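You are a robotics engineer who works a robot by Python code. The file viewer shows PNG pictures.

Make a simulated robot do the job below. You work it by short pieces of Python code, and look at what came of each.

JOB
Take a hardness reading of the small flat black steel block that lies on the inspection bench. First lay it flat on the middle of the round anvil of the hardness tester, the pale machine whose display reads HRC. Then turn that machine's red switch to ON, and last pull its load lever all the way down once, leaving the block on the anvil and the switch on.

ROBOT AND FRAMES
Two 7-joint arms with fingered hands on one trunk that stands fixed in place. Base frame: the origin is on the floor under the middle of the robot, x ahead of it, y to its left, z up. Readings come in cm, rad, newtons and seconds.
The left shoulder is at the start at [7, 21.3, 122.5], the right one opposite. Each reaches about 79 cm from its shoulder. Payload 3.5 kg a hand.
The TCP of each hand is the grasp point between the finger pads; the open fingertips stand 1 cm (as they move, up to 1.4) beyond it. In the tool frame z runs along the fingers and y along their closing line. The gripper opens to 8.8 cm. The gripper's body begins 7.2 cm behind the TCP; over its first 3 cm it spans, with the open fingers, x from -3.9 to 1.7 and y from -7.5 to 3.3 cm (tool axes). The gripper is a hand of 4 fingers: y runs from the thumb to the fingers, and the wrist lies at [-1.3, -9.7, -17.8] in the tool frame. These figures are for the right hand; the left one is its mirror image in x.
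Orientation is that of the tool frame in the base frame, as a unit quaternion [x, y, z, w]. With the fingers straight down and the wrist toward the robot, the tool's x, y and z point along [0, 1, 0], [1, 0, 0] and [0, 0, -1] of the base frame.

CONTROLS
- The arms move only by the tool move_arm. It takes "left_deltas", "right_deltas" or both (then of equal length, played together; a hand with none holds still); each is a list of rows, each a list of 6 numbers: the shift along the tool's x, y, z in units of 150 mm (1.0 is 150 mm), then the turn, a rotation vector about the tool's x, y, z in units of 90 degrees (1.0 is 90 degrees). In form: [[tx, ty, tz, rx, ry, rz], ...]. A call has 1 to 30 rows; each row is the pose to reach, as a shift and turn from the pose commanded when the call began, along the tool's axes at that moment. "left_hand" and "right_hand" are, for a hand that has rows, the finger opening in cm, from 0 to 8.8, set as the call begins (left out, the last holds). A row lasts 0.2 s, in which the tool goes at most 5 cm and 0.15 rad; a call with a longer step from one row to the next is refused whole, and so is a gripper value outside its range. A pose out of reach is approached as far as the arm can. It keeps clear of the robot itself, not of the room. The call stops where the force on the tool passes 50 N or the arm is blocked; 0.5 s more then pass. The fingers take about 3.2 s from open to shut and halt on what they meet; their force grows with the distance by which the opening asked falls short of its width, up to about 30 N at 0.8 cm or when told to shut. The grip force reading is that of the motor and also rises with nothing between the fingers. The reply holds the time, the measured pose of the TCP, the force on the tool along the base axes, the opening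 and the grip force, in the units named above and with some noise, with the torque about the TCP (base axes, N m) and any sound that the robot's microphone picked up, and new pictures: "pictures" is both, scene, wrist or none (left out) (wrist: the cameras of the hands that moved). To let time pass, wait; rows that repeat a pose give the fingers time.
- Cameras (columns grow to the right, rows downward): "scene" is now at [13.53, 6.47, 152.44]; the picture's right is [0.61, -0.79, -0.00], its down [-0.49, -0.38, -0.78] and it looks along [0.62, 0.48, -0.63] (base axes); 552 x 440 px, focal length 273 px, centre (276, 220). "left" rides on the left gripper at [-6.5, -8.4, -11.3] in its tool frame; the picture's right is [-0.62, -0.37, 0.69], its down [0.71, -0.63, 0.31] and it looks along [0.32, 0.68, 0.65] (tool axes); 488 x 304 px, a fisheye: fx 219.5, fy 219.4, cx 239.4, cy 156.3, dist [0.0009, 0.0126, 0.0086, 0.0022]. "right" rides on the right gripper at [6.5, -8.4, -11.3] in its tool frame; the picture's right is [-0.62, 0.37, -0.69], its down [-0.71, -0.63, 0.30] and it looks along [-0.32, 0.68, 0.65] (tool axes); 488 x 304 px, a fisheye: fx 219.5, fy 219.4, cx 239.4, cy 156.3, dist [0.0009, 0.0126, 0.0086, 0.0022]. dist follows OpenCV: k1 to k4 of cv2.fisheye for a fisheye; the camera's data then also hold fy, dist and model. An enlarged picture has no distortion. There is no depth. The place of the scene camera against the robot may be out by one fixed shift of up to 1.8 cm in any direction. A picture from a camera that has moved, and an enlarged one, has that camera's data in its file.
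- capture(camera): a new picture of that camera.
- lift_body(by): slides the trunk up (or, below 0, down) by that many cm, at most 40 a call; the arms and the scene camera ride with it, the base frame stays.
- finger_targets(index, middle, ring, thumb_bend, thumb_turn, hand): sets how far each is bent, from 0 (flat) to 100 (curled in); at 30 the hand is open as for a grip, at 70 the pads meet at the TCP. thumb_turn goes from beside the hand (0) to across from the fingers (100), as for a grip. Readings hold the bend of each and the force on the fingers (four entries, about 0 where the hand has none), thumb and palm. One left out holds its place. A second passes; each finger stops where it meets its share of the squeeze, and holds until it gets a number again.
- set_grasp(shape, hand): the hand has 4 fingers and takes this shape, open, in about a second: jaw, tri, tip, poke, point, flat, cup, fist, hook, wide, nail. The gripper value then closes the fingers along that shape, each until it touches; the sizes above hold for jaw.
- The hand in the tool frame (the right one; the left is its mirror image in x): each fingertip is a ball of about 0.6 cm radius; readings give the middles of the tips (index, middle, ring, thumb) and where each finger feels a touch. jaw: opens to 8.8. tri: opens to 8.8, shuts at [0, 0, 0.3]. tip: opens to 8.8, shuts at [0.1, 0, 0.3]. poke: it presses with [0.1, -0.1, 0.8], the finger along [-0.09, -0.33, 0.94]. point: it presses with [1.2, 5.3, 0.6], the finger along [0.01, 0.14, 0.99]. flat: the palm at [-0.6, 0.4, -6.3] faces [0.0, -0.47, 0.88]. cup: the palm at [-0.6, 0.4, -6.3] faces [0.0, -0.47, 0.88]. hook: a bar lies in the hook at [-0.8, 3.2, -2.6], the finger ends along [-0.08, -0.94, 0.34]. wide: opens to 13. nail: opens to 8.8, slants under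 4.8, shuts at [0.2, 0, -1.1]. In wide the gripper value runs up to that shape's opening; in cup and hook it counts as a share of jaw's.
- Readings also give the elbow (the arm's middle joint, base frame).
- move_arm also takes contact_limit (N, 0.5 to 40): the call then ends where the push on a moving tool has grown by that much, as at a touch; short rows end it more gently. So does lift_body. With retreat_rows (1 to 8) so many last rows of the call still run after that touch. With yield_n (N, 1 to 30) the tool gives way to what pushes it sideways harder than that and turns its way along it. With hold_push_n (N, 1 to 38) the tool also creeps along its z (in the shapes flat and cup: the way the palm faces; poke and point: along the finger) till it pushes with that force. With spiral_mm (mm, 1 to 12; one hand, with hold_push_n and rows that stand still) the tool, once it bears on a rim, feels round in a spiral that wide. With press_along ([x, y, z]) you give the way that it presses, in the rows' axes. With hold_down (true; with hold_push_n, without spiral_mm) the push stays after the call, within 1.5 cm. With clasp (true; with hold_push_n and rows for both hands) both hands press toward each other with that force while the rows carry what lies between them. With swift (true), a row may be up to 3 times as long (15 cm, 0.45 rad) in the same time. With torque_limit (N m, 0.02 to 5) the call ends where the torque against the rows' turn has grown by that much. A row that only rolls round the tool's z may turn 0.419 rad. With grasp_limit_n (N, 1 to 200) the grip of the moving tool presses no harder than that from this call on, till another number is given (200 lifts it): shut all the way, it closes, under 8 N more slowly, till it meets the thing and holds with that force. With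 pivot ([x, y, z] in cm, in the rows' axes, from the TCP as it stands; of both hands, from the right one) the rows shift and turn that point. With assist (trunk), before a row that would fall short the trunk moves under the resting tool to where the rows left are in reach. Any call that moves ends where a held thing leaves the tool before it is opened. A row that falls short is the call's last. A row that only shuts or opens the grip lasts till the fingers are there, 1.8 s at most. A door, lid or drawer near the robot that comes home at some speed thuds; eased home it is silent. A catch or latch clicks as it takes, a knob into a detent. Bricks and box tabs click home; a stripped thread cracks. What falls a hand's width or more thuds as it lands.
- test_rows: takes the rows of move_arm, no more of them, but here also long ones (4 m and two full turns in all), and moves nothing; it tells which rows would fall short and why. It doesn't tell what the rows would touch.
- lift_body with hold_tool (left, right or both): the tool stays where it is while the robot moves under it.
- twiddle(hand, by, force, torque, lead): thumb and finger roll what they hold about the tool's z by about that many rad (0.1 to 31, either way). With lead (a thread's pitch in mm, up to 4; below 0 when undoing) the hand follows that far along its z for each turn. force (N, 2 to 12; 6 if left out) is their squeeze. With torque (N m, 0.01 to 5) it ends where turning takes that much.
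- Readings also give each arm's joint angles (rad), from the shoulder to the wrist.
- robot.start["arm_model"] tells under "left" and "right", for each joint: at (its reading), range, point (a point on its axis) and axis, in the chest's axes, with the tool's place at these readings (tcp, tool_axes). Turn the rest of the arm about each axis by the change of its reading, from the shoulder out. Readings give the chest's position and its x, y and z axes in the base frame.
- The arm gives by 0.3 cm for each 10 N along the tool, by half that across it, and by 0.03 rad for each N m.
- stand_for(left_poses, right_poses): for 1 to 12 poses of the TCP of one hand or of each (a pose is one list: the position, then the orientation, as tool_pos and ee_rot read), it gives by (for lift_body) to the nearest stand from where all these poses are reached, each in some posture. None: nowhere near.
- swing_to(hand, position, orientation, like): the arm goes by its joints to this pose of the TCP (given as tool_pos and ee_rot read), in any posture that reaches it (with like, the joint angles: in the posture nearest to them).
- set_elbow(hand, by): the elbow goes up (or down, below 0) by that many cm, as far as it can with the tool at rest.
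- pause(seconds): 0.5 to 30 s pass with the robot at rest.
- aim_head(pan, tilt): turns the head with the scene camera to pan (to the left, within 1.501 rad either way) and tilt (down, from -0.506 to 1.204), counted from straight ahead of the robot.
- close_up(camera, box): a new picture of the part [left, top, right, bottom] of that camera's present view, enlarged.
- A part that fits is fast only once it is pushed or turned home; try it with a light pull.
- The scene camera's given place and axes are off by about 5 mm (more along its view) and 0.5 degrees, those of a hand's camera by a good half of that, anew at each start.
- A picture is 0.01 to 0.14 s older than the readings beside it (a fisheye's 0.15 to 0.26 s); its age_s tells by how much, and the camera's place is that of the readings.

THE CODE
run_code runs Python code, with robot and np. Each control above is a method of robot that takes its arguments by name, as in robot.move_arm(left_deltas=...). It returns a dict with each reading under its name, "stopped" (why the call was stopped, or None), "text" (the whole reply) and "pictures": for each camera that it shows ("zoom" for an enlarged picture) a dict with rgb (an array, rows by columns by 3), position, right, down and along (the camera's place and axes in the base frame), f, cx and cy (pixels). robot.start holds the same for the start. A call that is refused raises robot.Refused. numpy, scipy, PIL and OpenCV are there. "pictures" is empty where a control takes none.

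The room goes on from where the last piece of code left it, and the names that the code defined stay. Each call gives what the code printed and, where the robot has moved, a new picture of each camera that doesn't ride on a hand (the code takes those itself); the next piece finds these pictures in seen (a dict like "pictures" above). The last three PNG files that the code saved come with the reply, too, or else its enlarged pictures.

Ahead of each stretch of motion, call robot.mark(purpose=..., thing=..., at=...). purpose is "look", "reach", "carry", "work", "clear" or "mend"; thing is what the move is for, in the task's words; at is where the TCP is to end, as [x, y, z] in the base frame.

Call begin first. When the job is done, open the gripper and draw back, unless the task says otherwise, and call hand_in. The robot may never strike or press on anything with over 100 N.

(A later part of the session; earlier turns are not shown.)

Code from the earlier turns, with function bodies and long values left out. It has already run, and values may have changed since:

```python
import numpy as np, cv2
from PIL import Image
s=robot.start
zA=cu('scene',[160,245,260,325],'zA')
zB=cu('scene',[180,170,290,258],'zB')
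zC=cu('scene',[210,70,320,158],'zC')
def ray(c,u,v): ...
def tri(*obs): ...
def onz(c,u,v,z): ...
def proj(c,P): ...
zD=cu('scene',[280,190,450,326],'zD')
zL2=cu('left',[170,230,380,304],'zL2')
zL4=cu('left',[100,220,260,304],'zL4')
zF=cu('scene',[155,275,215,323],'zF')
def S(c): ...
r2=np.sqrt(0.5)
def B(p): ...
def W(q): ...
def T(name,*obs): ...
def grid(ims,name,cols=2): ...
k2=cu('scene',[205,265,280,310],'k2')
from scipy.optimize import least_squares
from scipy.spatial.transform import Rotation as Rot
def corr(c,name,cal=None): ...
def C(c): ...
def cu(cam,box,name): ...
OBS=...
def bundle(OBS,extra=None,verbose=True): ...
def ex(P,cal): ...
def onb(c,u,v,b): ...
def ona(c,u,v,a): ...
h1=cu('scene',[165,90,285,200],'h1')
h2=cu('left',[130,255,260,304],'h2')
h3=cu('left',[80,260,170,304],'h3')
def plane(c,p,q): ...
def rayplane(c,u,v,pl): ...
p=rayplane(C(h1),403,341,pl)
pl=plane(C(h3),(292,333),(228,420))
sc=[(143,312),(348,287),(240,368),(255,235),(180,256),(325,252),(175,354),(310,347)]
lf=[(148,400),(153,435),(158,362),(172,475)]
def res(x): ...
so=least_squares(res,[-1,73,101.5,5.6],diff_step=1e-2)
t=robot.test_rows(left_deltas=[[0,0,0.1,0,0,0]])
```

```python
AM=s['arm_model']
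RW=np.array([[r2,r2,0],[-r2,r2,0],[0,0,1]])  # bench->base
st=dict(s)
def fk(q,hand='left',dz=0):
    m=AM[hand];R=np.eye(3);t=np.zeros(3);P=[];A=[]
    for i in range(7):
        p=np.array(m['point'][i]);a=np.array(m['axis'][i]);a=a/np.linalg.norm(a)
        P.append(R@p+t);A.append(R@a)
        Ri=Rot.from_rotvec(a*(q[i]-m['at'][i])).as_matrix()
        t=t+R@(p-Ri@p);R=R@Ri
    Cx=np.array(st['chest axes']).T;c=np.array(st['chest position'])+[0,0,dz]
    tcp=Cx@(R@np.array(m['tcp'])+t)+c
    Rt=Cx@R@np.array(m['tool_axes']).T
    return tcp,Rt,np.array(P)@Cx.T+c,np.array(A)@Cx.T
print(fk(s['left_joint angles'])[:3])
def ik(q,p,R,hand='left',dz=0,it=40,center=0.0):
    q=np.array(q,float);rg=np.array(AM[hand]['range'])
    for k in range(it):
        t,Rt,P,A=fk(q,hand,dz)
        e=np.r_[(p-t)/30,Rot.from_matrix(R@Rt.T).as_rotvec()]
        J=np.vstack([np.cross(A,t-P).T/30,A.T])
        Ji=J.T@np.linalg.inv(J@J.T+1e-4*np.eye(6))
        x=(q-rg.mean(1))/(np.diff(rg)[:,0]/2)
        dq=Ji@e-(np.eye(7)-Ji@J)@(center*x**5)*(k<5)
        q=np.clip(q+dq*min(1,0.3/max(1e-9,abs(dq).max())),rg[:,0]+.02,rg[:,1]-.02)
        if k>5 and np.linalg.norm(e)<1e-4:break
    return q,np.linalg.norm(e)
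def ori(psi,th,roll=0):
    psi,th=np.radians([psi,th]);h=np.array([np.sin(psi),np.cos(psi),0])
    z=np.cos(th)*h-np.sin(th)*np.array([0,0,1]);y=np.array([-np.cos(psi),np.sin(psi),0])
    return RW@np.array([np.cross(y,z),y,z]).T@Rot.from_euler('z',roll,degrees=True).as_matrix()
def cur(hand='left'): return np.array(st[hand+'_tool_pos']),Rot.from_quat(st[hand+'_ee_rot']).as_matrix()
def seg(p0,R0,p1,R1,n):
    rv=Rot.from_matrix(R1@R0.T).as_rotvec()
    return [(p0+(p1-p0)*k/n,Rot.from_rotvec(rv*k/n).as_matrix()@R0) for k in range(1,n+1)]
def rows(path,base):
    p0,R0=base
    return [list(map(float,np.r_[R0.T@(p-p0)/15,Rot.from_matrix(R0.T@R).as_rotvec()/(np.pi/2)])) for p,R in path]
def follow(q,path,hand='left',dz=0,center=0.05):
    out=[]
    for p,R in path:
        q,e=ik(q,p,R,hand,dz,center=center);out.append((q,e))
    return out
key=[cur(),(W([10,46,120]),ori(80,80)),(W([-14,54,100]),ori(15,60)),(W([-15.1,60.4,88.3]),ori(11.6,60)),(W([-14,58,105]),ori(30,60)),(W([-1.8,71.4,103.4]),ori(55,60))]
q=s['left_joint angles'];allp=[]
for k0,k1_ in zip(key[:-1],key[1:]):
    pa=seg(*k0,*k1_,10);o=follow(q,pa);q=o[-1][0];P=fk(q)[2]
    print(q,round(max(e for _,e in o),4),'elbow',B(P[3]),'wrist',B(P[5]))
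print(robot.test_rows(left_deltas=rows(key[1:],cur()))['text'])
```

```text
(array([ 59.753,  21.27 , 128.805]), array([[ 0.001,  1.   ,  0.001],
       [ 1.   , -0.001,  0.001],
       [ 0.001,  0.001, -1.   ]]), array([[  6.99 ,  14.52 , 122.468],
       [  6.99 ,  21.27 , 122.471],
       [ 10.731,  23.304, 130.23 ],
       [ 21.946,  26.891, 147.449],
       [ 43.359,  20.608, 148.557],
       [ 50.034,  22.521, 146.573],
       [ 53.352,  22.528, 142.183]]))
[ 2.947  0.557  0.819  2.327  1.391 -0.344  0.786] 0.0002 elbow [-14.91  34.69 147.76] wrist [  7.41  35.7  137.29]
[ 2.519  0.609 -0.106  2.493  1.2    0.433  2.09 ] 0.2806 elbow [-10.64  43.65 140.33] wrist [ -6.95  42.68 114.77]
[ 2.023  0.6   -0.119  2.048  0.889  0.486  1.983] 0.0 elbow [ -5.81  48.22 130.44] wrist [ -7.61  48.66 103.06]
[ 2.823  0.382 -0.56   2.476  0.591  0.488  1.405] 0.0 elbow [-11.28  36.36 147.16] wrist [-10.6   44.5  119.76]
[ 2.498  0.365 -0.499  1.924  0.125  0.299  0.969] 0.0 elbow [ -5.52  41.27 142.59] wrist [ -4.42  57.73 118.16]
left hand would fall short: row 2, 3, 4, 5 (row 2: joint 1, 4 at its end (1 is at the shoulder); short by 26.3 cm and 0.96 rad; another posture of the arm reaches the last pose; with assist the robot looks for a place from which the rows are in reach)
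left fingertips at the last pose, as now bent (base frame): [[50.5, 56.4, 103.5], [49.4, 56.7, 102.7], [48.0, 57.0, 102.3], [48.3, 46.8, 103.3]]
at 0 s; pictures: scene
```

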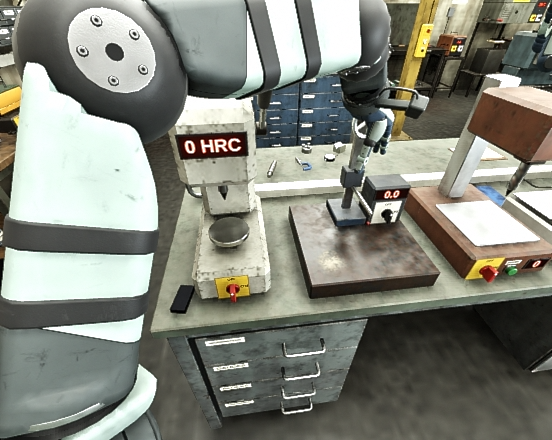

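```python
from scipy.interpolate import CubicSpline,PchipInterpolator
from scipy.spatial.transform import RotationSpline
def Bx(p): return np.asarray(p,float)@RW
def cbox(p,lo,hi,ch):
    c=(np.array(lo)+hi)/2;h=(np.array(hi)-lo)/2;d=abs(p-c)-h
    e=np.linalg.norm(np.maximum(d,0)) if d.max()>0 else d.max()
    return max(e,*[(d[i]+d[j]+ch)*r2 for i,j in[(0,1),(0,2),(1,2)]])
def caps(p,a,b,r):
    a,b=np.array(a,float),np.array(b,float);t=np.clip((p-a)@(b-a)/((b-a)@(b-a)),0,1);return np.linalg.norm(p-a-t*(b-a))-r
def cyl(p,c,r,z0,z1):
    d=np.array([np.hypot(*(p[:2]-c))-r,max(z0-p[2],p[2]-z1)]);return np.linalg.norm(np.maximum(d,0)) if d.max()>0 else d.max()
ENV={'bench':lambda p:cbox(p,[-22,53,0],[120,95,87],0),
'base':lambda p:cbox(p,[-11.15,60.3,87],[9.1,94,97],1.5),
'head':lambda p:cbox(p,[-9.1,64.6,119.5],[7.1,94,135.6],1.9),
'column':lambda p:cbox(p,[-8.5,84,97],[6.5,94,120],0),
'anvil':lambda p:cyl(p,[-1,72],5.6,97,102.2),
'indenter':lambda p:caps(p,[-1,72,113],[-1,72,120],1.2),
'switch':lambda p:cbox(p,[-1.8,56.9,90],[-0.2,60.3,94.4],0),
'lever':lambda p:caps(p,[9,77.3,127.6],[9,57.5,142.5],1.4),
'plate':lambda p:cbox(p,[19.6,57.5,87],[55.4,88,93.1],0),
'gauge':lambda p:cbox(p,[28,68,93],[55,88,135],0)}
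WR=np.array([1.3,-9.7,-17.8])
def handsph(op=5.2,ring=True):
    h=op/2+0.6
    S_=[((0,-h,0.3),.65),((0,-h-.6,-1.5),.85),((0,-3.7,-4),1.1),((0,-3.5,-6.5),1.7),((-.5,h,.3),.65),((.9,h,.3),.65),((-.6,h+.8,-2),.8),((.9,h+1,-2),.8),((-.8,3.5,-5),1),((2.8,3.5,-5),1),
     ((-.2,1.5,-8),1.8),((2.2,1.5,-8),1.8),((1,-2,-9.5),2.9),((1,-5,-11),3),((1.3,-6.6,-13.7),3.5),(tuple(WR),4.2),((-6.85,-9.1,-12),1.7),((-4,-8.5,-13.3),1.6)]
    S_+=[((2.3,h,0),.65),((2.5,h+1,-2),.8)] if ring else [((2.6,8.5,-1.8),.7),((2.6,6,-4),.9)]
    return S_
def clearance(path,qs,op=5.2,ring=True,dz=0,skip=()):
    best={}
    for k,((p,R),q) in enumerate(zip(path,qs)):
        P=fk(q,'left',dz)[2]
        sp=[(p+R@np.array(c),r,'h%d'%i) for i,(c,r) in enumerate(handsph(op,ring))]
        sp+=[(P[3]+(P[4]-P[3])*t,4.8,'fore') for t in np.linspace(0,1,6)]
        for c,r,n in sp:
            for e,f in ENV.items():
                if e in skip: continue
                d=f(Bx(c))-r
                if d<best.get(e,(99,))[0]:best[e]=(round(float(d),2),k,n)
    return best
def smooth(keys,dmax=3.5,amax=0.125,pt=np.zeros(3),ease=(True,True),nmin=3):
    P=np.array([p+R@pt for p,R in keys]);Rs=Rot.from_matrix([R for p,R in keys])
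    d=np.maximum(np.linalg.norm(np.diff(P,axis=0),axis=1)/dmax,(Rs[1:]*Rs[:-1].inv()).magnitude()/amax)
    t=np.r_[0,np.cumsum(d)]
    cs=PchipInterpolator(t,P);rs=RotationSpline(t,Rs)
    tt=np.linspace(0,t[-1],400);RR=rs(tt);PP=cs(tt)-RR.apply(pt)
    c=np.r_[0,np.cumsum(np.maximum(np.linalg.norm(np.diff(PP,axis=0),axis=1)/dmax,(RR[1:]*RR[:-1].inv()).magnitude()/amax))]
    n=nmin
    while True:
        w=np.ones(n)
        for i,f in enumerate([.35,.7]):
            if ease[0]:w[i]=min(w[i],f)
            if ease[1]:w[-1-i]=min(w[-1-i],f)
        if w.sum()>=c[-1]:break
        n+=1
    u=np.interp(np.cumsum(w)/w.sum()*c[-1],c,tt)
    return [(cs(x)-rs(x).apply(pt),rs(x).as_matrix()) for x in u]
def wp(w,R): return (W(w)-R@WR,R)
blk=np.array([-14.93,61.36]);ub=np.array([np.sin(np.radians(11.7)),np.cos(np.radians(11.7))])
Rg=ori(11.7,60);pg=W([*(blk-0.8*ub),88.4])
pre=(pg-Rg[:,2]*5,Rg)
path=smooth([cur(),wp([16,48,132],ori(105,82)),wp([5,47,118],ori(55,68)),wp([-6.5,46,111],ori(18,60)),pre],pt=WR)
o=follow(s['left_joint angles'],path)
for (p,R),(q,e) in zip(path,o):print(B(p),q,round(e,3))
print(clearance(path,[q for q,e in o]))
print(len(path),robot.test_rows(left_deltas=rows(path,cur()))['text'])
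```

```text
[ 27.09  57.56 127.46] [ 2.679  0.25   0.44   1.34   0.659 -0.632 -0.405] 0.0
[ 26.39  57.4  125.17] [ 2.68   0.291  0.468  1.441  0.698 -0.527 -0.325] 0.0
[ 25.3   57.15 121.91] [ 2.672  0.342  0.495  1.571  0.746 -0.39  -0.196] 0.0
[ 24.09  56.86 118.73] [ 2.653  0.384  0.513  1.686  0.792 -0.267 -0.053] 0.0
[ 22.82  56.55 115.87] [ 2.629  0.416  0.524  1.783  0.838 -0.162  0.099] 0.0
[ 21.48  56.3  113.43] [ 2.604  0.439  0.53   1.864  0.883 -0.074  0.253] 0.0
[ 19.87  56.35 111.24] [2.58  0.463 0.524 1.933 0.924 0.004 0.402] 0.0
[ 17.97  56.7  109.26] [2.557 0.489 0.506 1.992 0.96  0.075 0.545] 0.0
[ 15.82  57.24 107.47] [2.536 0.516 0.478 2.042 0.992 0.141 0.682] 0.0
[ 13.47  57.89 105.85] [2.518 0.542 0.441 2.086 1.021 0.202 0.815] 0.0
[ 10.96  58.54 104.39] [2.501 0.565 0.398 2.124 1.048 0.257 0.948] 0.0
[  8.33  59.1  103.07] [2.486 0.584 0.349 2.157 1.072 0.307 1.083] 0.0
[  5.62  59.49 101.87] [2.469 0.595 0.298 2.189 1.095 0.35  1.226] 0.0
[  2.64  59.66 100.93] [2.46  0.604 0.239 2.224 1.117 0.386 1.37 ] 0.0
[ -0.66  59.63 100.19] [2.458 0.615 0.169 2.262 1.134 0.417 1.51 ] 0.0
[-4.02 59.45 99.49] [2.457 0.625 0.093 2.294 1.14  0.444 1.635] 0.0
[-7.34 59.16 98.63] [2.446 0.636 0.016 2.314 1.134 0.469 1.746] 0.0
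[-10.54  58.8   97.43] [ 2.415  0.648 -0.056  2.315  1.117  0.49   1.842] 0.0
[-13.4   58.43  95.57] [ 2.349  0.665 -0.106  2.289  1.09   0.505  1.923] 0.0
[-14.9   58.22  93.71] [ 2.27   0.672 -0.12   2.251  1.061  0.514  1.972] 0.0
[-15.6   58.13  92.73] [ 2.227  0.669 -0.127  2.229  1.039  0.514  1.997] 0.0
{'bench': (3.93, 20, 'h18'), 'base': (0.97, 16, 'h4'), 'head': (7.54, 8, 'h11'), 'column': (20.58, 12, 'h6'), 'anvil': (3.29, 13, 'h6'), 'indenter': (10.39, 12, 'h8'), 'switch': (4.12, 16, 'h0'), 'lever': (6.29, 1, 'h15'), 'plate': (12.73, 10, 'h0'), 'gauge': (4.85, 0, 'h19')}
21 every row is in reach
left fingertips at the last pose, as now bent (base frame): [[27.8, 56.5, 92.8], [26.7, 55.9, 92.0], [25.6, 55.2, 91.5], [32.8, 47.9, 92.6]]
at 0 s; pictures: scene
```

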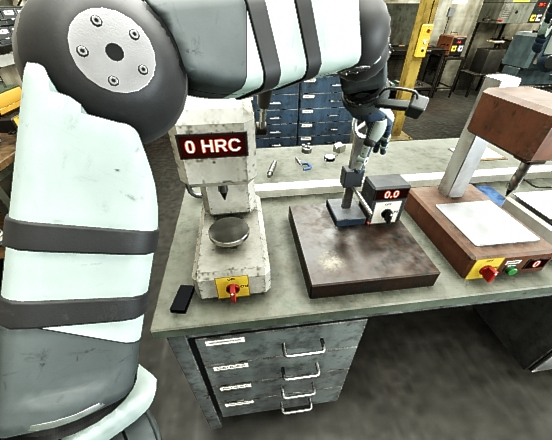

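```python
pre=(pg-Rg[:,2]*6,Rg)
path=smooth([cur(),wp([14,47.5,133],ori(95,86)),wp([3,47,122],ori(40,76)),wp([-5.5,46.5,116],ori(16,66)),pre],pt=WR,amax=0.135)
o=follow(s['left_joint angles'],path)
for (p,R),(q,e) in zip(path,o):print(B(p),q,round(e,3))
print(clearance(path,[q for q,e in o]))
print(len(path),robot.test_rows(left_deltas=rows(path,cur()))['text'])
```

```text
[ 26.88  57.61 127.63] [ 2.684  0.246  0.436  1.339  0.666 -0.636 -0.405] 0.0
[ 25.74  57.56 125.7 ] [ 2.696  0.279  0.455  1.438  0.718 -0.54  -0.326] 0.0
[ 23.99  57.5  123.04] [ 2.704  0.32   0.473  1.563  0.785 -0.421 -0.2  ] 0.0
[ 22.12  57.4  120.53] [ 2.704  0.354  0.483  1.672  0.849 -0.323 -0.065] 0.0
[ 20.17  57.25 118.2 ] [ 2.698  0.382  0.487  1.767  0.911 -0.243  0.077] 0.0
[ 18.15  57.04 116.07] [ 2.69   0.404  0.486  1.85   0.97  -0.181  0.226] 0.0
[ 16.07  56.8  114.19] [ 2.681  0.421  0.478  1.923  1.023 -0.138  0.376] 0.0
[ 13.86  56.72 112.52] [ 2.672  0.437  0.461  1.986  1.068 -0.107  0.521] 0.0
[ 11.54  56.78 111.03] [ 2.666  0.455  0.434  2.039  1.103 -0.083  0.66 ] 0.0
[  9.13  56.93 109.68] [ 2.661  0.472  0.398  2.086  1.13  -0.064  0.795] 0.0
[  6.66  57.13 108.44] [ 2.658  0.488  0.353  2.128  1.149 -0.045  0.926] 0.0
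[  4.14  57.33 107.26] [ 2.655  0.503  0.302  2.167  1.16  -0.023  1.057] 0.0
[  1.59  57.47 106.12] [2.65  0.515 0.246 2.203 1.165 0.001 1.19 ] 0.0
[ -0.98  57.5  104.99] [2.642 0.524 0.186 2.239 1.164 0.028 1.327] 0.0
[ -3.9   57.47 103.93] [2.639 0.538 0.114 2.276 1.158 0.065 1.458] 0.0
[ -7.1   57.4  102.92] [2.64  0.559 0.027 2.31  1.145 0.115 1.574] 0.0
[-10.22  57.32 101.72] [ 2.629  0.581 -0.065  2.335  1.121  0.18   1.68 ] 0.0
[-12.93  57.28  99.81] [ 2.567  0.604 -0.14   2.343  1.088  0.276  1.798] 0.0
[-14.63  57.46  96.94] [ 2.436  0.626 -0.172  2.32   1.049  0.4    1.902] 0.0
[-15.4   57.6   94.73] [ 2.32   0.632 -0.17   2.287  1.023  0.475  1.974] 0.0
[-15.7   57.64  93.6 ] [ 2.256  0.626 -0.166  2.268  1.007  0.504  2.016] 0.0
{'bench': (4.8, 20, 'h18'), 'base': (3.07, 18, 'h0'), 'head': (5.38, 8, 'h11'), 'column': (22.41, 10, 'h6'), 'anvil': (6.46, 13, 'h4'), 'indenter': (10.06, 11, 'h8'), 'switch': (7.95, 15, 'h0'), 'lever': (6.01, 2, 'h15'), 'plate': (18.44, 9, 'h0'), 'gauge': (4.8, 0, 'h19')}
21 every row is in reach
left fingertips at the last pose, as now bent (base frame): [[27.3, 56.2, 93.6], [26.3, 55.6, 92.8], [25.2, 54.9, 92.4], [32.4, 47.7, 93.5]]
at 0 s; pictures: scene
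```

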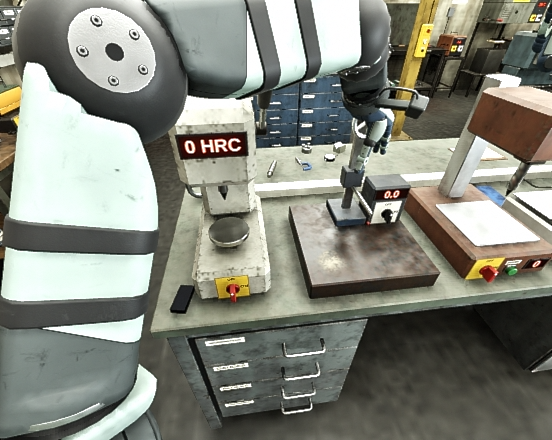

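```python
CMD=cur()
def upd(r):
    global st
    st={**st,**{k:v for k,v in r.items() if k!='pictures'}}
    return r
def mv(path,**kw):
    global CMD
    r=robot.move_arm(left_deltas=rows(path,CMD),**kw);upd(r)
    CMD=path[-1] if not r['stopped'] else cur()
    p,R=cur()
    print('stopped:',r['stopped'],'| B',B(p),'err',Bx(p-path[-1][0]),Bx(Rot.from_matrix(R@path[-1][1].T).as_rotvec()))
    return r
def tips():
    p,R=cur();return np.array([Bx(p+R@np.array(t)) for t in st['left_fingertips']])
robot.mark(purpose='reach',thing='black steel block',at=list(map(float,pg)))
r=mv(path,left_hand=5.2,pictures='wrist')
print(r['text']);print(tips())
Image.fromarray(r['pictures']['left']['rgb']).resize((976,608)).save('l.png')
```

```text
stopped: None | B [-15.85  57.87  93.64] err [-0.153  0.231  0.044] [-0.002 -0.003 -0.003]
clock: 5.3
left_tool_pos: [29.71, 52.13, 93.64]
left_ee_rot: [-0.276, 0.926, 0.072, 0.248]
left_ft_force: [-0.4, 1.2, -0.2]
left_wrist_torque: [-0.02, 0.03, 0.01]
left_width: 5.27
left_gripper_force: 0.1
left_shape: jaw
left_bend: [46.0, 46.0, 46.0, 47.0, 100.0]
left_finger forces: [0.1, 0.0, 0.0, 0.1, 0.0, 0.0]
left_fingertips: [[-0.49, 3.13, 0.36], [0.88, 3.27, 0.29], [2.32, 3.31, -0.01], [0.0, -3.2, 0.24]]
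left_joint angles: [2.311, 0.771, -0.094, 2.274, 1.159, 0.539, 1.972]
left_elbow: [24.32, 41.99, 134.28]
right_tool_pos: [42.75, 5.45, 148.42]
right_ee_rot: [0.707, 0.707, -0.002, 0.001]
right_ft_force: [0.0, -0.1, -0.1]
right_wrist_torque: [0.04, 0.04, 0.04]
right_width: 8.78
right_gripper_force: 0.1
right_shape: jaw
right_bend: [30.0, 30.0, 30.0, 30.0, 97.0]
right_finger forces: [0.1, 0.1, 0.0, 0.0, 0.0, 0.0]
right_fingertips: [[0.55, 4.95, 0.12], [-0.9, 4.94, 0.3], [-2.3, 4.96, -0.03], [-0.02, -5.01, 0.09]]
right_joint angles: [2.967, -0.328, 0.29, 0.709, -0.428, -1.564, 0.86]
right_elbow: [14.52, -10.95, 149.28]
left joints allow a turn about the tool's z of: [0.698, -2.094]
trunk travel left (down, up): [-78.8, 5.2]
chest position: [0.25, 0.28, 122.47]
chest axes: [[1.0, 0.0, -0.0022], [0.0, 1.0, -0.0019], [0.0022, 0.0019, 1.0]]
head pan, tilt: [0.661, 0.674]
[[-18.792  59.104  93.561]
 [-19.178  57.936  92.938]
 [-19.503  56.576  92.48 ]
 [-12.696  57.329  93.443]]
at 5 s; pictures: scene, l.png
```

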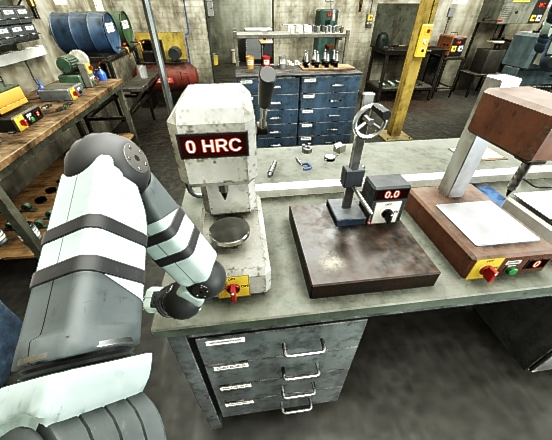

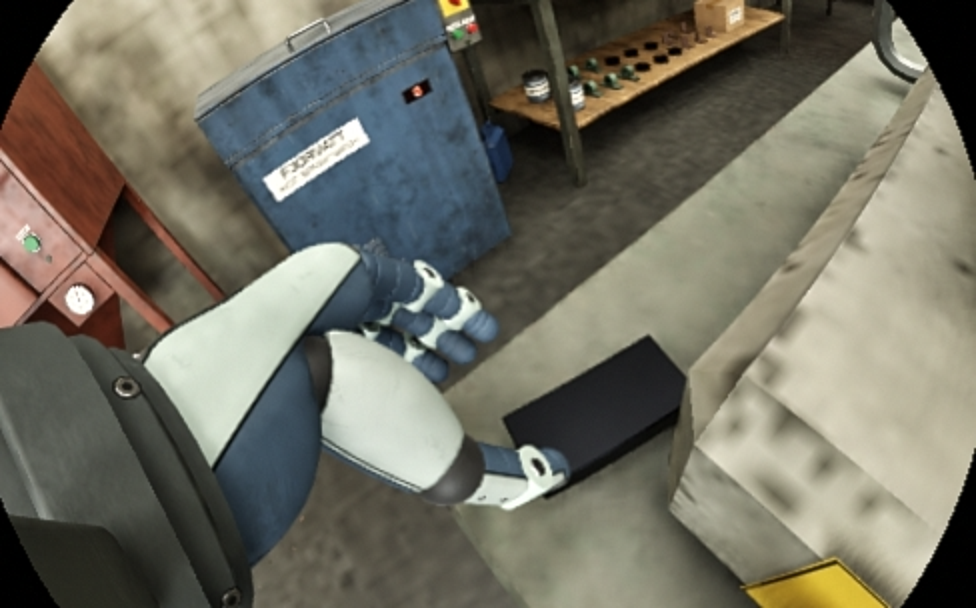

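```python
g1=cu('left',[235,140,375,280],'g1')
g2=cu('left',[320,170,450,304],'g2')
lv=cu('scene',[220,55,320,140],'lv')
print(g1['position'],lv['position'])
for nm,c in [('g1',g1),('g2',g2)]:
  print(nm)
  for P in [(-16.04,65.64,88.6),(-12.19,64.9,88.6),(-13.79,57.05,88.6),(-17.68,57.86,88.6),(-9.68,60.35,95.55),(-9.68,60.35,88.5),(-11.17,61.85,95.55),(-9.68,61.87,97.03),(-5.3,60.19,96.42),(-5.3,60.19,87.82)]:print(P,proj(C(c),W(P)))
print([proj(C(g1),W(t)) for t in tips()])
```

```text
[ 34.21  45.06 106.65] [ 13.45   6.61 152.42]
g1
(-16.04, 65.64, 88.6) [252.572  85.782]
(-12.19, 64.9, 88.6) [338.572 171.728]
(-13.79, 57.05, 88.6) [107.309 302.875]
(-17.68, 57.86, 88.6) [ 51.207 195.741]
(-9.68, 60.35, 95.55) [335.174 242.773]
(-9.68, 60.35, 88.5) [305.958 345.674]
(-11.17, 61.85, 95.55) [318.93 136.8 ]
(-9.68, 61.87, 97.03) [410.304 145.956]
(-5.3, 60.19, 96.42) [681.822 505.367]
(-5.3, 60.19, 87.82) [471.862 527.119]
g2
(-16.04, 65.64, 88.6) [79.725 -2.283]
(-12.19, 64.9, 88.6) [113.929  31.9  ]
(-13.79, 57.05, 88.6) [21.949 84.061]
(-17.68, 57.86, 88.6) [-0.364 41.451]
(-9.68, 60.35, 95.55) [112.578  60.156]
(-9.68, 60.35, 88.5) [100.958 101.084]
(-11.17, 61.85, 95.55) [106.117  18.008]
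(-9.68, 61.87, 97.03) [142.459  21.65 ]
(-5.3, 60.19, 96.42) [250.45  164.598]
(-5.3, 60.19, 87.82) [166.943 173.249]
[array([20.864, 69.815]), array([-10.492,  97.98 ]), array([-46.095, 126.818]), array([110.806, 267.347])]
at 5 s; pictures: g1.png, g2.png, lv.png
```

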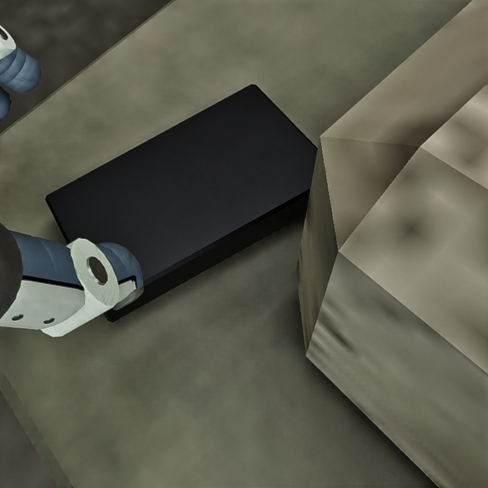

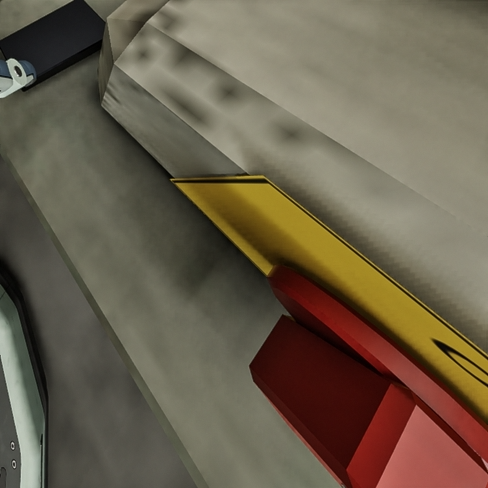

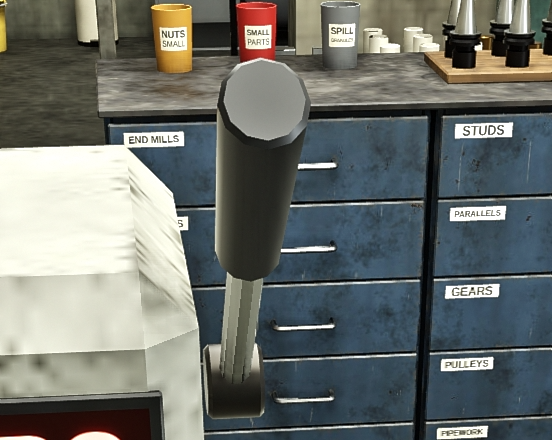

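```python
OBS.update({'bFL':[(g1,254,84),(zF,235,89)],'bNL':[(g1,46,199),(zF,135,317)],'bNRb':[(g1,111,323),(zF,283,358)],
'Bl':[(g1,339,250),(zA,205,201)],'Dl':[(g1,306,356),(zA,231,294)],'Cl':[(g1,321,137),(zA,176,180)],'Al':[(g1,420,147),(zA,204,154)]})
OBS['TL'].append((g2,266,176));OBS['BL'].append((g2,169,179))
def ex2(P,cal):
    return ex(P,cal)+[(P[a][2]-P[a+'l'][2])/0.03 for a in 'ABCD']+[(P['bFL'][2]-P['bNL'][2])/0.03]
CAL,PT=bundle(OBS,ex2)
zt=PT['bFL'][2]
cs_=np.array([B(onz(C(zF),u,v,zt)) for u,v in [(235,89),(361,97),(273,327),(135,317)]]);print(cs_,cs_.mean(0))
d=(cs_[0]+cs_[1]-cs_[2]-cs_[3]);print(np.degrees(np.arctan2(d[0],d[1])))
```

```text
cost 7.546290588691181 {'scene': array([ 0.135,  0.079, -1.437,  0.   , -0.001, -0.001]), 'left': array([-0.056,  0.023, -0.177,  0.001,  0.001,  0.   ]), 'right': array([-0.037,  0.041,  0.065,  0.001,  0.001, -0.001])}
A [ 7.74 61.55 97.69] [0.03, 0.0, 0.02]
B [ 7.77 60.01 96.27] [0.02, 0.01, 0.02]
C [ 9.23 61.49 96.27] [0.05, 0.05, 0.05]
D [ 7.77 60.   89.28] [0.07, 0.05, 0.03]
E [ 9.28 61.48 89.28] [0.02, 0.0, 0.02]
TR [ 3.5  59.89 97.04] [0.09, 0.03, 0.12]
BR [ 3.5  59.89 88.52] [0.04, 0.05, 0.08]
dot [-0.73 56.6  94.27] [0.02, 0.02]
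BL [-5.   59.89 88.52] [0.04, 0.07, 0.04]
TL [-4.99 59.89 97.04] [0.11, 0.15, 0.06]
sp1 [19.66 57.31 93.86] [0.05, 0.07, 0.02]
sp2 [54.92 57.16 93.86] [0.03, 0.05, 0.02]
ball [ 37.12  68.67 103.62] [0.05, 0.04, 0.02]
bFL [-15.63  65.35  89.27] [0.0, 0.0]
bNL [-17.23  57.57  89.27] [0.02, 0.02]
bNRb [-13.4   56.76  87.78] [0.01, 0.01]
Bl [-9.31 60.   96.28] [0.0, 0.0]
Dl [-9.31 59.96 89.29] [0.01, 0.01]
Cl [-10.78  61.47  96.27] [0.01, 0.01]
Al [-9.3  61.55 97.69] [0.03, 0.03]
[[-15.64  65.34  89.27]
 [-11.79  64.55  89.27]
 [-13.36  56.79  89.27]
 [-17.25  57.59  89.27]] [-14.51   61.067  89.27 ]
11.58672152619798
at 5 s; pictures: none, as the robot has not moved
```

```python
blk=np.array([-14.51,61.07])
pg=W([*(blk-0.75*ub),89.05])
robot.mark(purpose='reach',thing='black steel block',at=list(map(float,pg)))
r=upd(robot.finger_targets(ring=8,hand='left'))
print(st['left_bend'],st['left_fingertips'])
CMD=cur()
pa=pg+[0,0,0.7]
path=seg(*CMD,pa,Rg,4)+seg(pa,Rg,pg-[0,0,0.5],Rg,8)
r=mv(path,contact_limit=2.5,pictures='wrist')
def show(r):
    print('\n'.join(l for l in r['text'].split('\n') if not l.startswith(('right','chest ax','head'))))
show(r);print(tips())
g3=cu('left',[170,110,360,300],'g3')
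```

```text
[46.0, 46.0, 10.0, 45.0, 100.0] [[-0.49, 3.13, 0.36], [0.88, 3.27, 0.29], [2.56, 7.28, -1.07], [0.04, -3.25, 0.38]]
stopped: stopped in row 8 (left hand): the force on the tool changed by as much as was asked; the commanded pose now lies on the row's line, as far along as the tool got | B [-14.55  60.14  89.49] err [ 0.117 -0.196  0.94 ] [ 0.003 -0.001  0.005]
clock: 9.8
left_tool_pos: [32.24, 52.81, 89.49]
left_ee_rot: [-0.279, 0.924, 0.075, 0.249]
left_ft_force: [0.0, -0.4, 2.1]
left_wrist_torque: [0.01, 0.05, -0.05]
left_width: 4.92
left_gripper_force: 0.6
left_shape: fingers
left_bend: [46.0, 46.0, 8.0, 47.0, 100.0]
left_finger forces: [0.0, 0.6, 0.0, 0.0, 1.2, 0.1]
left_fingertips: [[-0.49, 3.13, 0.36], [0.88, 3.27, 0.29], [2.59, 7.5, -1.39], [0.09, -3.28, 0.28]]
left_touch: [-, [1.29, 3.18, 0.99], -, [-0.27, -3.47, 0.75]]
left_joint angles: [2.086, 0.763, 0.03, 2.082, 1.117, 0.531, 1.946]
left_elbow: [27.24, 41.75, 130.36]
left joints allow a turn about the tool's z of: [0.873, -2.094]
trunk travel left (down, up): [-78.8, 5.2]
chest position: [0.24, 0.25, 122.49]
stopped in row 8 (left hand): the force on the tool changed by as much as was asked; the commanded pose now lies on the row's line, as far along as the tool got
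[[-17.494  61.351  89.424]
 [-17.872  60.183  88.796]
 [-22.478  58.742  89.388]
 [-11.317  59.553  89.204]]
at 10 s; pictures: scene, g3.png
```

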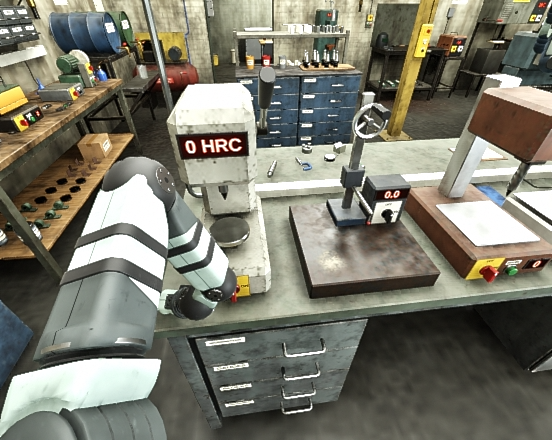

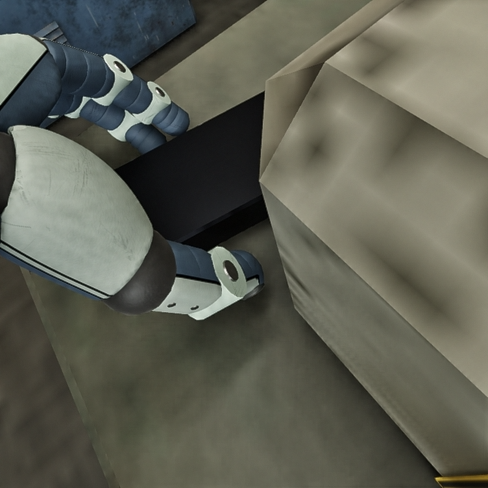

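```python
r=upd(robot.finger_targets(index=70,middle=70,thumb_bend=70,hand='left'))
show(r);print(tips())
g4=cu('left',[200,130,340,270],'g4')
OBS['Bl'].append((g3,260,181));OBS['Dl'].append((g3,295,309));OBS['Cl'].append((g3,266,79));OBS['Al'].append((g3,325,62))
def ex3(P,cal): return ex2(P,cal)+[(P['bNRb'][2]-88.03)/0.1]
CAL,PT=bundle(OBS,ex3)
```

```text
clock: 10.9
left_tool_pos: [32.19, 52.85, 89.65]
left_ee_rot: [-0.28, 0.924, 0.076, 0.248]
left_ft_force: [0.0, 1.8, 3.2]
left_mean force: [-0.91, 0.39, 0.81]
left_wrist_torque: [0.13, 0.09, 0.03]
left_width: 3.37
left_gripper_force: 5.7
left_shape: fingers
left_bend: [51.0, 53.0, 8.0, 46.0, 100.0]
left_finger forces: [4.6, 2.8, 0.0, 0.0, 4.7, 0.0]
left_fingertips: [[-0.72, 2.31, 0.74], [0.88, 2.39, 0.43], [2.59, 7.5, -1.39], [-0.06, -2.62, 0.35]]
left_touch: [[-0.75, 1.86, 0.61], [1.08, 2.11, 0.84], -, [-0.11, -2.14, 0.28]]
left_joint angles: [2.086, 0.759, 0.033, 2.082, 1.121, 0.525, 1.951]
left_elbow: [27.37, 41.63, 130.19]
trunk travel left (down, up): [-78.8, 5.2]
chest position: [0.24, 0.26, 122.49]
[[-16.681  61.558  89.374]
 [-17.061  60.064  88.841]
 [-22.538  58.715  89.567]
 [-11.995  59.844  89.373]]
cost 9.761001180920987 {'scene': array([ 0.212,  0.178, -1.433,  0.   , -0.001, -0.002]), 'left': array([-0.08 ,  0.093, -0.322,  0.002,  0.   , -0.001]), 'right': array([-0.042,  0.045,  0.069,  0.001,  0.001, -0.001])}
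A [ 7.78 61.38 97.99] [0.02, 0.0, 0.02]
B [ 7.81 59.89 96.52] [0.02, 0.0, 0.02]
C [ 9.26 61.36 96.52] [0.05, 0.05, 0.05]
D [ 7.81 59.89 89.53] [0.07, 0.05, 0.03]
E [ 9.31 61.37 89.53] [0.01, 0.0, 0.02]
TR [ 3.56 59.79 97.25] [0.09, 0.03, 0.12]
BR [ 3.56 59.79 88.77] [0.03, 0.05, 0.08]
dot [-0.65 56.49 94.52] [0.02, 0.02]
BL [-4.91 59.78 88.77] [0.05, 0.07, 0.04]
TL [-4.91 59.78 97.25] [0.11, 0.14, 0.05]
sp1 [19.65 57.21 94.11] [0.05, 0.07, 0.02]
sp2 [54.79 57.08 94.11] [0.03, 0.03, 0.01]
ball [ 37.05  68.56 103.8 ] [0.05, 0.04, 0.02]
bFL [-15.48  65.21  89.49] [0.01, 0.01]
bNL [-17.07  57.48  89.49] [0.03, 0.03]
bNRb [-13.26  56.68  88.02] [0.01, 0.01]
Bl [-9.18 59.88 96.52] [0.02, 0.02, 0.02]
Dl [-9.2  59.87 89.53] [0.04, 0.0, 0.03]
Cl [-10.65  61.34  96.52] [0.02, 0.03, 0.05]
Al [-9.16 61.34 97.99] [0.03, 0.03, 0.01]
at 11 s; pictures: scene, g4.png
```

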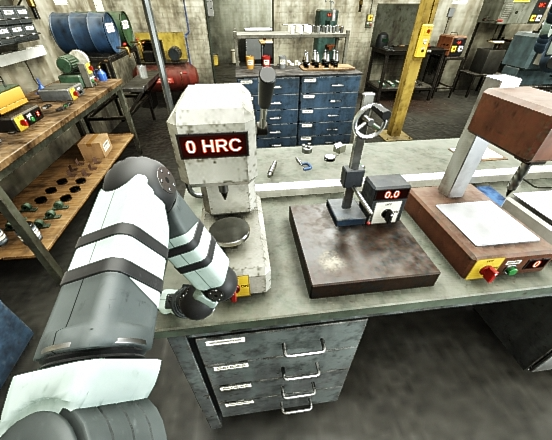

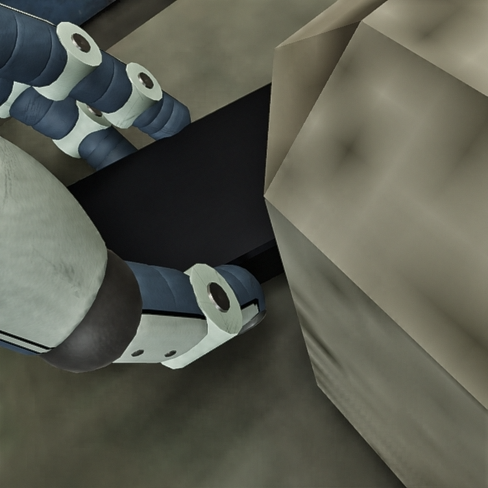

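```python
r=upd(robot.pause(seconds=0.5));show(r);print(tips())
def onzf(c,u,v,z):
    o,d=ray(c,u,v);return Bx(o+d*(z-o[2])/d[2])
def res(x):
    r=[]
    for u,v in sc: r.append(np.linalg.norm(onzf(C(zB),u,v,x[2])[:2]-x[:2])-x[3])
    for u,v in lf: r.append(np.linalg.norm(onzf(C(zL2),u,v,x[2])[:2]-x[:2])-x[3])
    return r
so=least_squares(res,[-1,73,101.5,5.6]);print(so.x,so.fun)
pl=plane(C(h2),(92,295),(226,488))
print('head right-bottom-front',B(rayplane(C(h1),403,341,pl)))
for b in [64,64.5,65]:
    print(b,[onb(C(h1),u,v,b) for u,v in [(133,378),(368,362),(79,141),(352,129)]])
def big(c,box,k,name):
    im=Image.fromarray(c['rgb']).crop(box);im.resize((im.width*k,im.height*k),Image.BICUBIC).save(name+'.png')
big(zL2,(130,330,270,488),5,'a1');big(zB,(130,220,360,400),4,'a2')
```

```text
clock: 11.4
left_tool_pos: [32.2, 52.86, 89.66]
left_ee_rot: [-0.28, 0.924, 0.077, 0.249]
left_ft_force: [-0.3, 1.9, 2.2]
left_mean force: [-0.1, 1.11, 2.37]
left_wrist_torque: [0.11, 0.05, 0.01]
left_width: 3.36
left_gripper_force: 6.6
left_shape: fingers
left_bend: [51.0, 53.0, 8.0, 46.0, 100.0]
left_finger forces: [4.7, 2.9, 0.1, 0.0, 5.0, 0.0]
left_fingertips: [[-0.79, 2.18, 0.8], [0.96, 2.51, 0.47], [2.59, 7.5, -1.39], [0.11, -2.53, 0.33]]
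left_touch: [[-0.65, 1.92, 0.69], [1.13, 2.11, 0.75], -, [-0.1, -2.04, 0.32]]
left_joint angles: [2.086, 0.757, 0.033, 2.082, 1.122, 0.525, 1.953]
left_elbow: [27.37, 41.63, 130.19]
trunk travel left (down, up): [-78.8, 5.2]
chest position: [0.25, 0.27, 122.49]
[[-16.536  61.636  89.372]
 [-17.189  60.054  88.778]
 [-22.538  58.727  89.579]
 [-12.114  59.723  89.312]]
[ -0.568  70.952 103.187   5.339] [ 0.239 -0.     0.031  0.217  0.316  0.132  0.048 -0.064 -0.006 -0.098 -0.321 -0.494]
head right-bottom-front [  7.24  66.21 121.87]
64 [array([ -6.65,  64.  , 121.93]), array([  5.28,  64.  , 122.01]), array([ -6.62,  64.  , 134.02]), array([  5.33,  64.  , 134.04])]
64.5 [array([ -6.77,  64.5 , 121.64]), array([  5.28,  64.5 , 121.72]), array([ -6.74,  64.5 , 133.85]), array([  5.33,  64.5 , 133.87])]
65 [array([ -6.89,  65.  , 121.35]), array([  5.28,  65.  , 121.42]), array([ -6.86,  65.  , 133.68]), array([  5.34,  65.  , 133.7 ])]
at 11 s; pictures: scene, a1.png, a2.png
```

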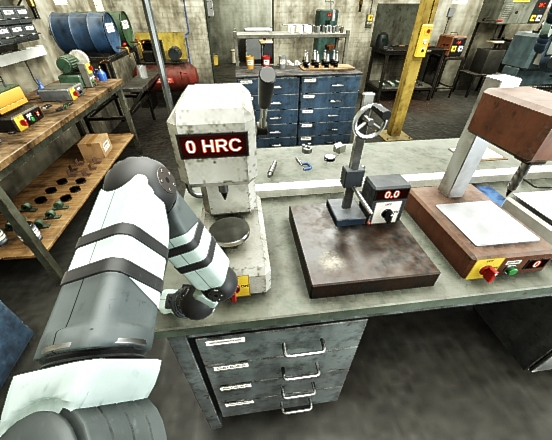

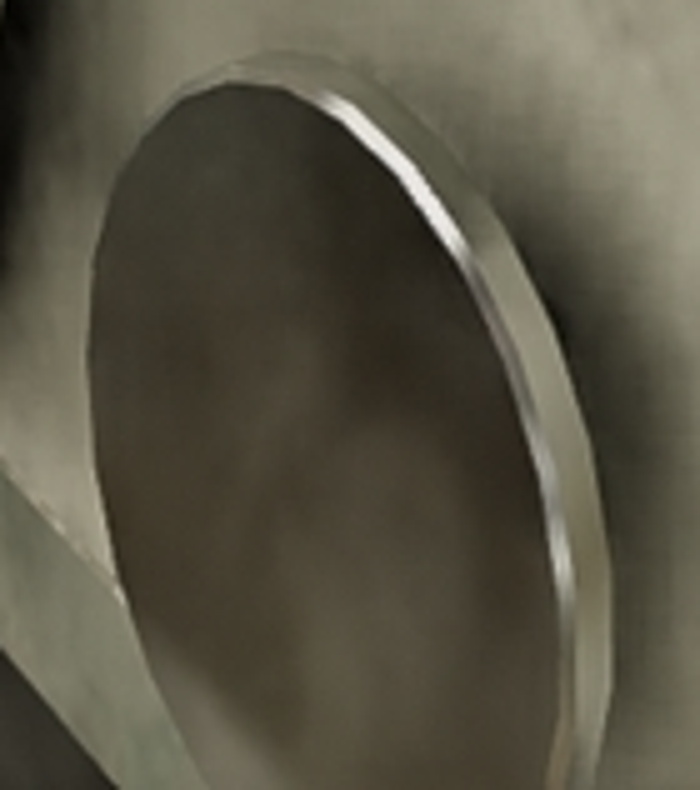

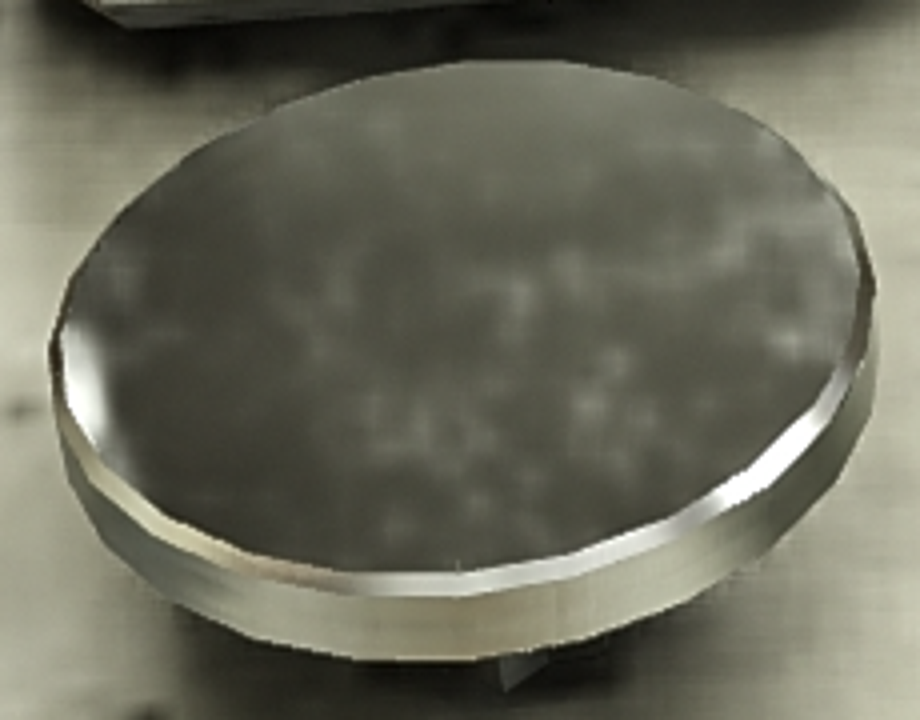

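```python
lf=[(130+u/5,330+v/5) for u,v in [(88,360),(100,220),(150,130),(235,84),(320,105),(400,180),(460,270),(520,420),(555,580),(558,700),(110,550),(150,670)]]
sc=[(130+u/4,220+v/4) for u,v in [(62,360),(85,265),(190,157),(350,82),(520,60),(700,85),(820,180),(860,280),(835,370),(740,472),(600,542),(440,572),(280,560),(150,500),(85,430)]]
so=least_squares(res,[-1,73,101.5,5.6]);print(so.x,so.fun)
AN=so.x[:3].copy()
print('tip',onb(C(zB),224,150,AN[1]))
ENV.update({'bench':lambda p:cbox(p,[-21.3,52.5,0],[120,95,88],0),
'base':lambda p:cbox(p,[-10.7,59.87,88],[9.3,94,98],0),
'head':lambda p:cbox(p,[-8.7,64.2,120],[7.3,94,136],0),
'anvil':lambda p:cyl(p,AN[:2],5.5,98,AN[2]),
'indenter':lambda p:caps(p,[*AN[:2],113.7],[*AN[:2],120],1.2),
'switch':lambda p:cbox(p,[-1.4,56.5,90.7],[0.1,60,95.3],0)})
cs_=np.array([onzf(C(zF),u,v,89.5) for u,v in [(235,89),(361,97),(273,327),(135,317)]]);bc=cs_.mean(0);bc[2]=88.0;print('block before grip',bc)
print('left top edge now',onzf(C(g4),69,186,89.5),onzf(C(g4),271,83,89.5),' before',onzf(C(g3),117,170,89.5),onzf(C(g3),264,92,89.5))
p0,R0=cur();BT=R0.T@(W(bc)-p0);print('block bottom centre in tool',BT)
def bp(b,R): return (W(b)-R@BT,R)
for psi in [45,55,60,65,70,80]:
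    po=bp(AN,ori(psi,60));o=follow(st['left_joint angles'],seg(p0,R0,*po,12))
    print(psi,o[-1],clearance([po],[o[-1][0]],4.2,False))
```

```text
[ -0.653  70.822 103.525   5.246] [ 0.059  0.05  -0.017  0.018  0.006  0.136 -0.047  0.001 -0.026 -0.047 -0.037 -0.02   0.024 -0.003  0.02  -0.076  0.069 -0.04  -0.027  0.037  0.007  0.017
 -0.018  0.03   0.026 -0.049 -0.094]
tip [ -0.74  70.82 112.96]
block before grip [-14.366  60.954  88.   ]
left top edge now [-16.479  58.433  89.5  ] [-15.216  64.112  89.5  ]  before [-16.891  58.288  89.5  ] [-15.625  64.558  89.5  ]
block bottom centre in tool [ 0.11  -0.086  1.857]
45 (array([ 2.615,  0.584, -0.135,  1.938,  0.705,  0.286,  1.043]), np.float64(1.4187133880882375e-09)) {'bench': (15.83, 0, 'h5'), 'base': (5.83, 0, 'h5'), 'head': (-0.63, 0, 'h16'), 'column': (9.28, 0, 'h18'), 'anvil': (0.3, 0, 'h5'), 'indenter': (2.14, 0, 'h10'), 'switch': (12.2, 0, 'h0'), 'lever': (12.12, 0, 'fore'), 'plate': (21.64, 0, 'h0'), 'gauge': (21.6, 0, 'h16')}
55 (array([ 2.698,  0.635, -0.252,  1.959,  0.505,  0.323,  0.789]), np.float64(2.0563510553347766e-09)) {'bench': (15.83, 0, 'h5'), 'base': (5.83, 0, 'h5'), 'head': (-0.08, 0, 'h16'), 'column': (7.74, 0, 'h18'), 'anvil': (0.3, 0, 'h5'), 'indenter': (2.14, 0, 'h10'), 'switch': (12.06, 0, 'h0'), 'lever': (13.27, 0, 'h16'), 'plate': (22.0, 0, 'h0'), 'gauge': (23.05, 0, 'h16')}
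60 (array([ 2.728,  0.645, -0.322,  1.958,  0.383,  0.316,  0.664]), np.float64(2.2388258290635518e-09)) {'bench': (15.83, 0, 'h5'), 'base': (5.83, 0, 'h5'), 'head': (0.21, 0, 'h16'), 'column': (7.04, 0, 'h18'), 'anvil': (0.3, 0, 'h5'), 'indenter': (2.14, 0, 'h10'), 'switch': (12.01, 0, 'h0'), 'lever': (13.71, 0, 'h16'), 'plate': (22.19, 0, 'h0'), 'gauge': (23.81, 0, 'h16')}
65 (array([ 2.746,  0.646, -0.395,  1.949,  0.251,  0.294,  0.549]), np.float64(2.4184612715592264e-09)) {'bench': (15.83, 0, 'h5'), 'base': (5.83, 0, 'h5'), 'head': (0.47, 0, 'h16'), 'column': (6.38, 0, 'h18'), 'anvil': (0.3, 0, 'h5'), 'indenter': (2.14, 0, 'h10'), 'switch': (11.97, 0, 'h0'), 'lever': (14.14, 0, 'h16'), 'plate': (22.39, 0, 'h0'), 'gauge': (24.59, 0, 'h16')}
70 (array([ 2.752,  0.642, -0.466,  1.932,  0.117,  0.26 ,  0.443]), np.float64(2.5850436547053573e-09)) {'bench': (15.83, 0, 'h5'), 'base': (5.83, 0, 'h5'), 'head': (0.68, 0, 'h16'), 'column': (5.77, 0, 'h18'), 'anvil': (0.3, 0, 'h5'), 'indenter': (2.14, 0, 'h10'), 'switch': (11.95, 0, 'h0'), 'lever': (14.57, 0, 'h16'), 'plate': (22.59, 0, 'h0'), 'gauge': (25.38, 0, 'h16')}
80 (array([ 2.73 ,  0.636, -0.587,  1.874, -0.139,  0.162,  0.268]), np.float64(2.555941633286101e-09)) {'bench': (15.83, 0, 'h5'), 'base': (5.83, 0, 'h5'), 'head': (0.33, 0, 'h14'), 'column': (4.71, 0, 'h18'), 'anvil': (0.3, 0, 'h5'), 'indenter': (2.14, 0, 'h10'), 'switch': (11.95, 0, 'h0'), 'lever': (15.42, 0, 'h16'), 'plate': (22.99, 0, 'h0'), 'gauge': (26.96, 0, 'h16')}
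at 11 s; pictures: none, as the robot has not moved
```

```python
g5=cu('left',[200,130,340,270],'g5')
print(g5['position'],g4['position'],g5['f'],g5['cx'],g5['cy'])
def overlay(c,segs,name,k=2):
    im=cv2.resize(c['rgb'],None,fx=k,fy=k,interpolation=cv2.INTER_CUBIC)
    im=(255*(im/255.)**0.6).astype(np.uint8)
    for a,b in segs:
        pa,pb=proj(C(c),a)*k,proj(C(c),b)*k
        cv2.line(im,tuple(int(round(x)) for x in pa),tuple(int(round(x)) for x in pb),(255,0,0),1)
    Image.fromarray(im).save(name+'.png')
def boxsegs(c,R,h):
    V=[c+R@(np.array([i,j,k])*h) for i in(-1,1) for j in(-1,1) for k in(-1,1)]
    return [(V[a],V[b]) for a in range(8) for b in range(a) if bin(a^b).count('1')==1]
Rb=RW@Rot.from_euler('z',-11.6,degrees=True).as_matrix();HB=np.array([1.97,3.95,0.75])
overlay(g5,boxsegs(W(bc)+[0,0,.75],Rb,HB)+[(PT['Bl'],PT['Dl']),(PT['Bl'],PT['Al'])],'ov')
```

```text
[ 36.88  45.56 102.54] [ 36.87  45.56 102.54] 654.1 130.8 84.5
at 11 s; pictures: g5.png, ov.png
```

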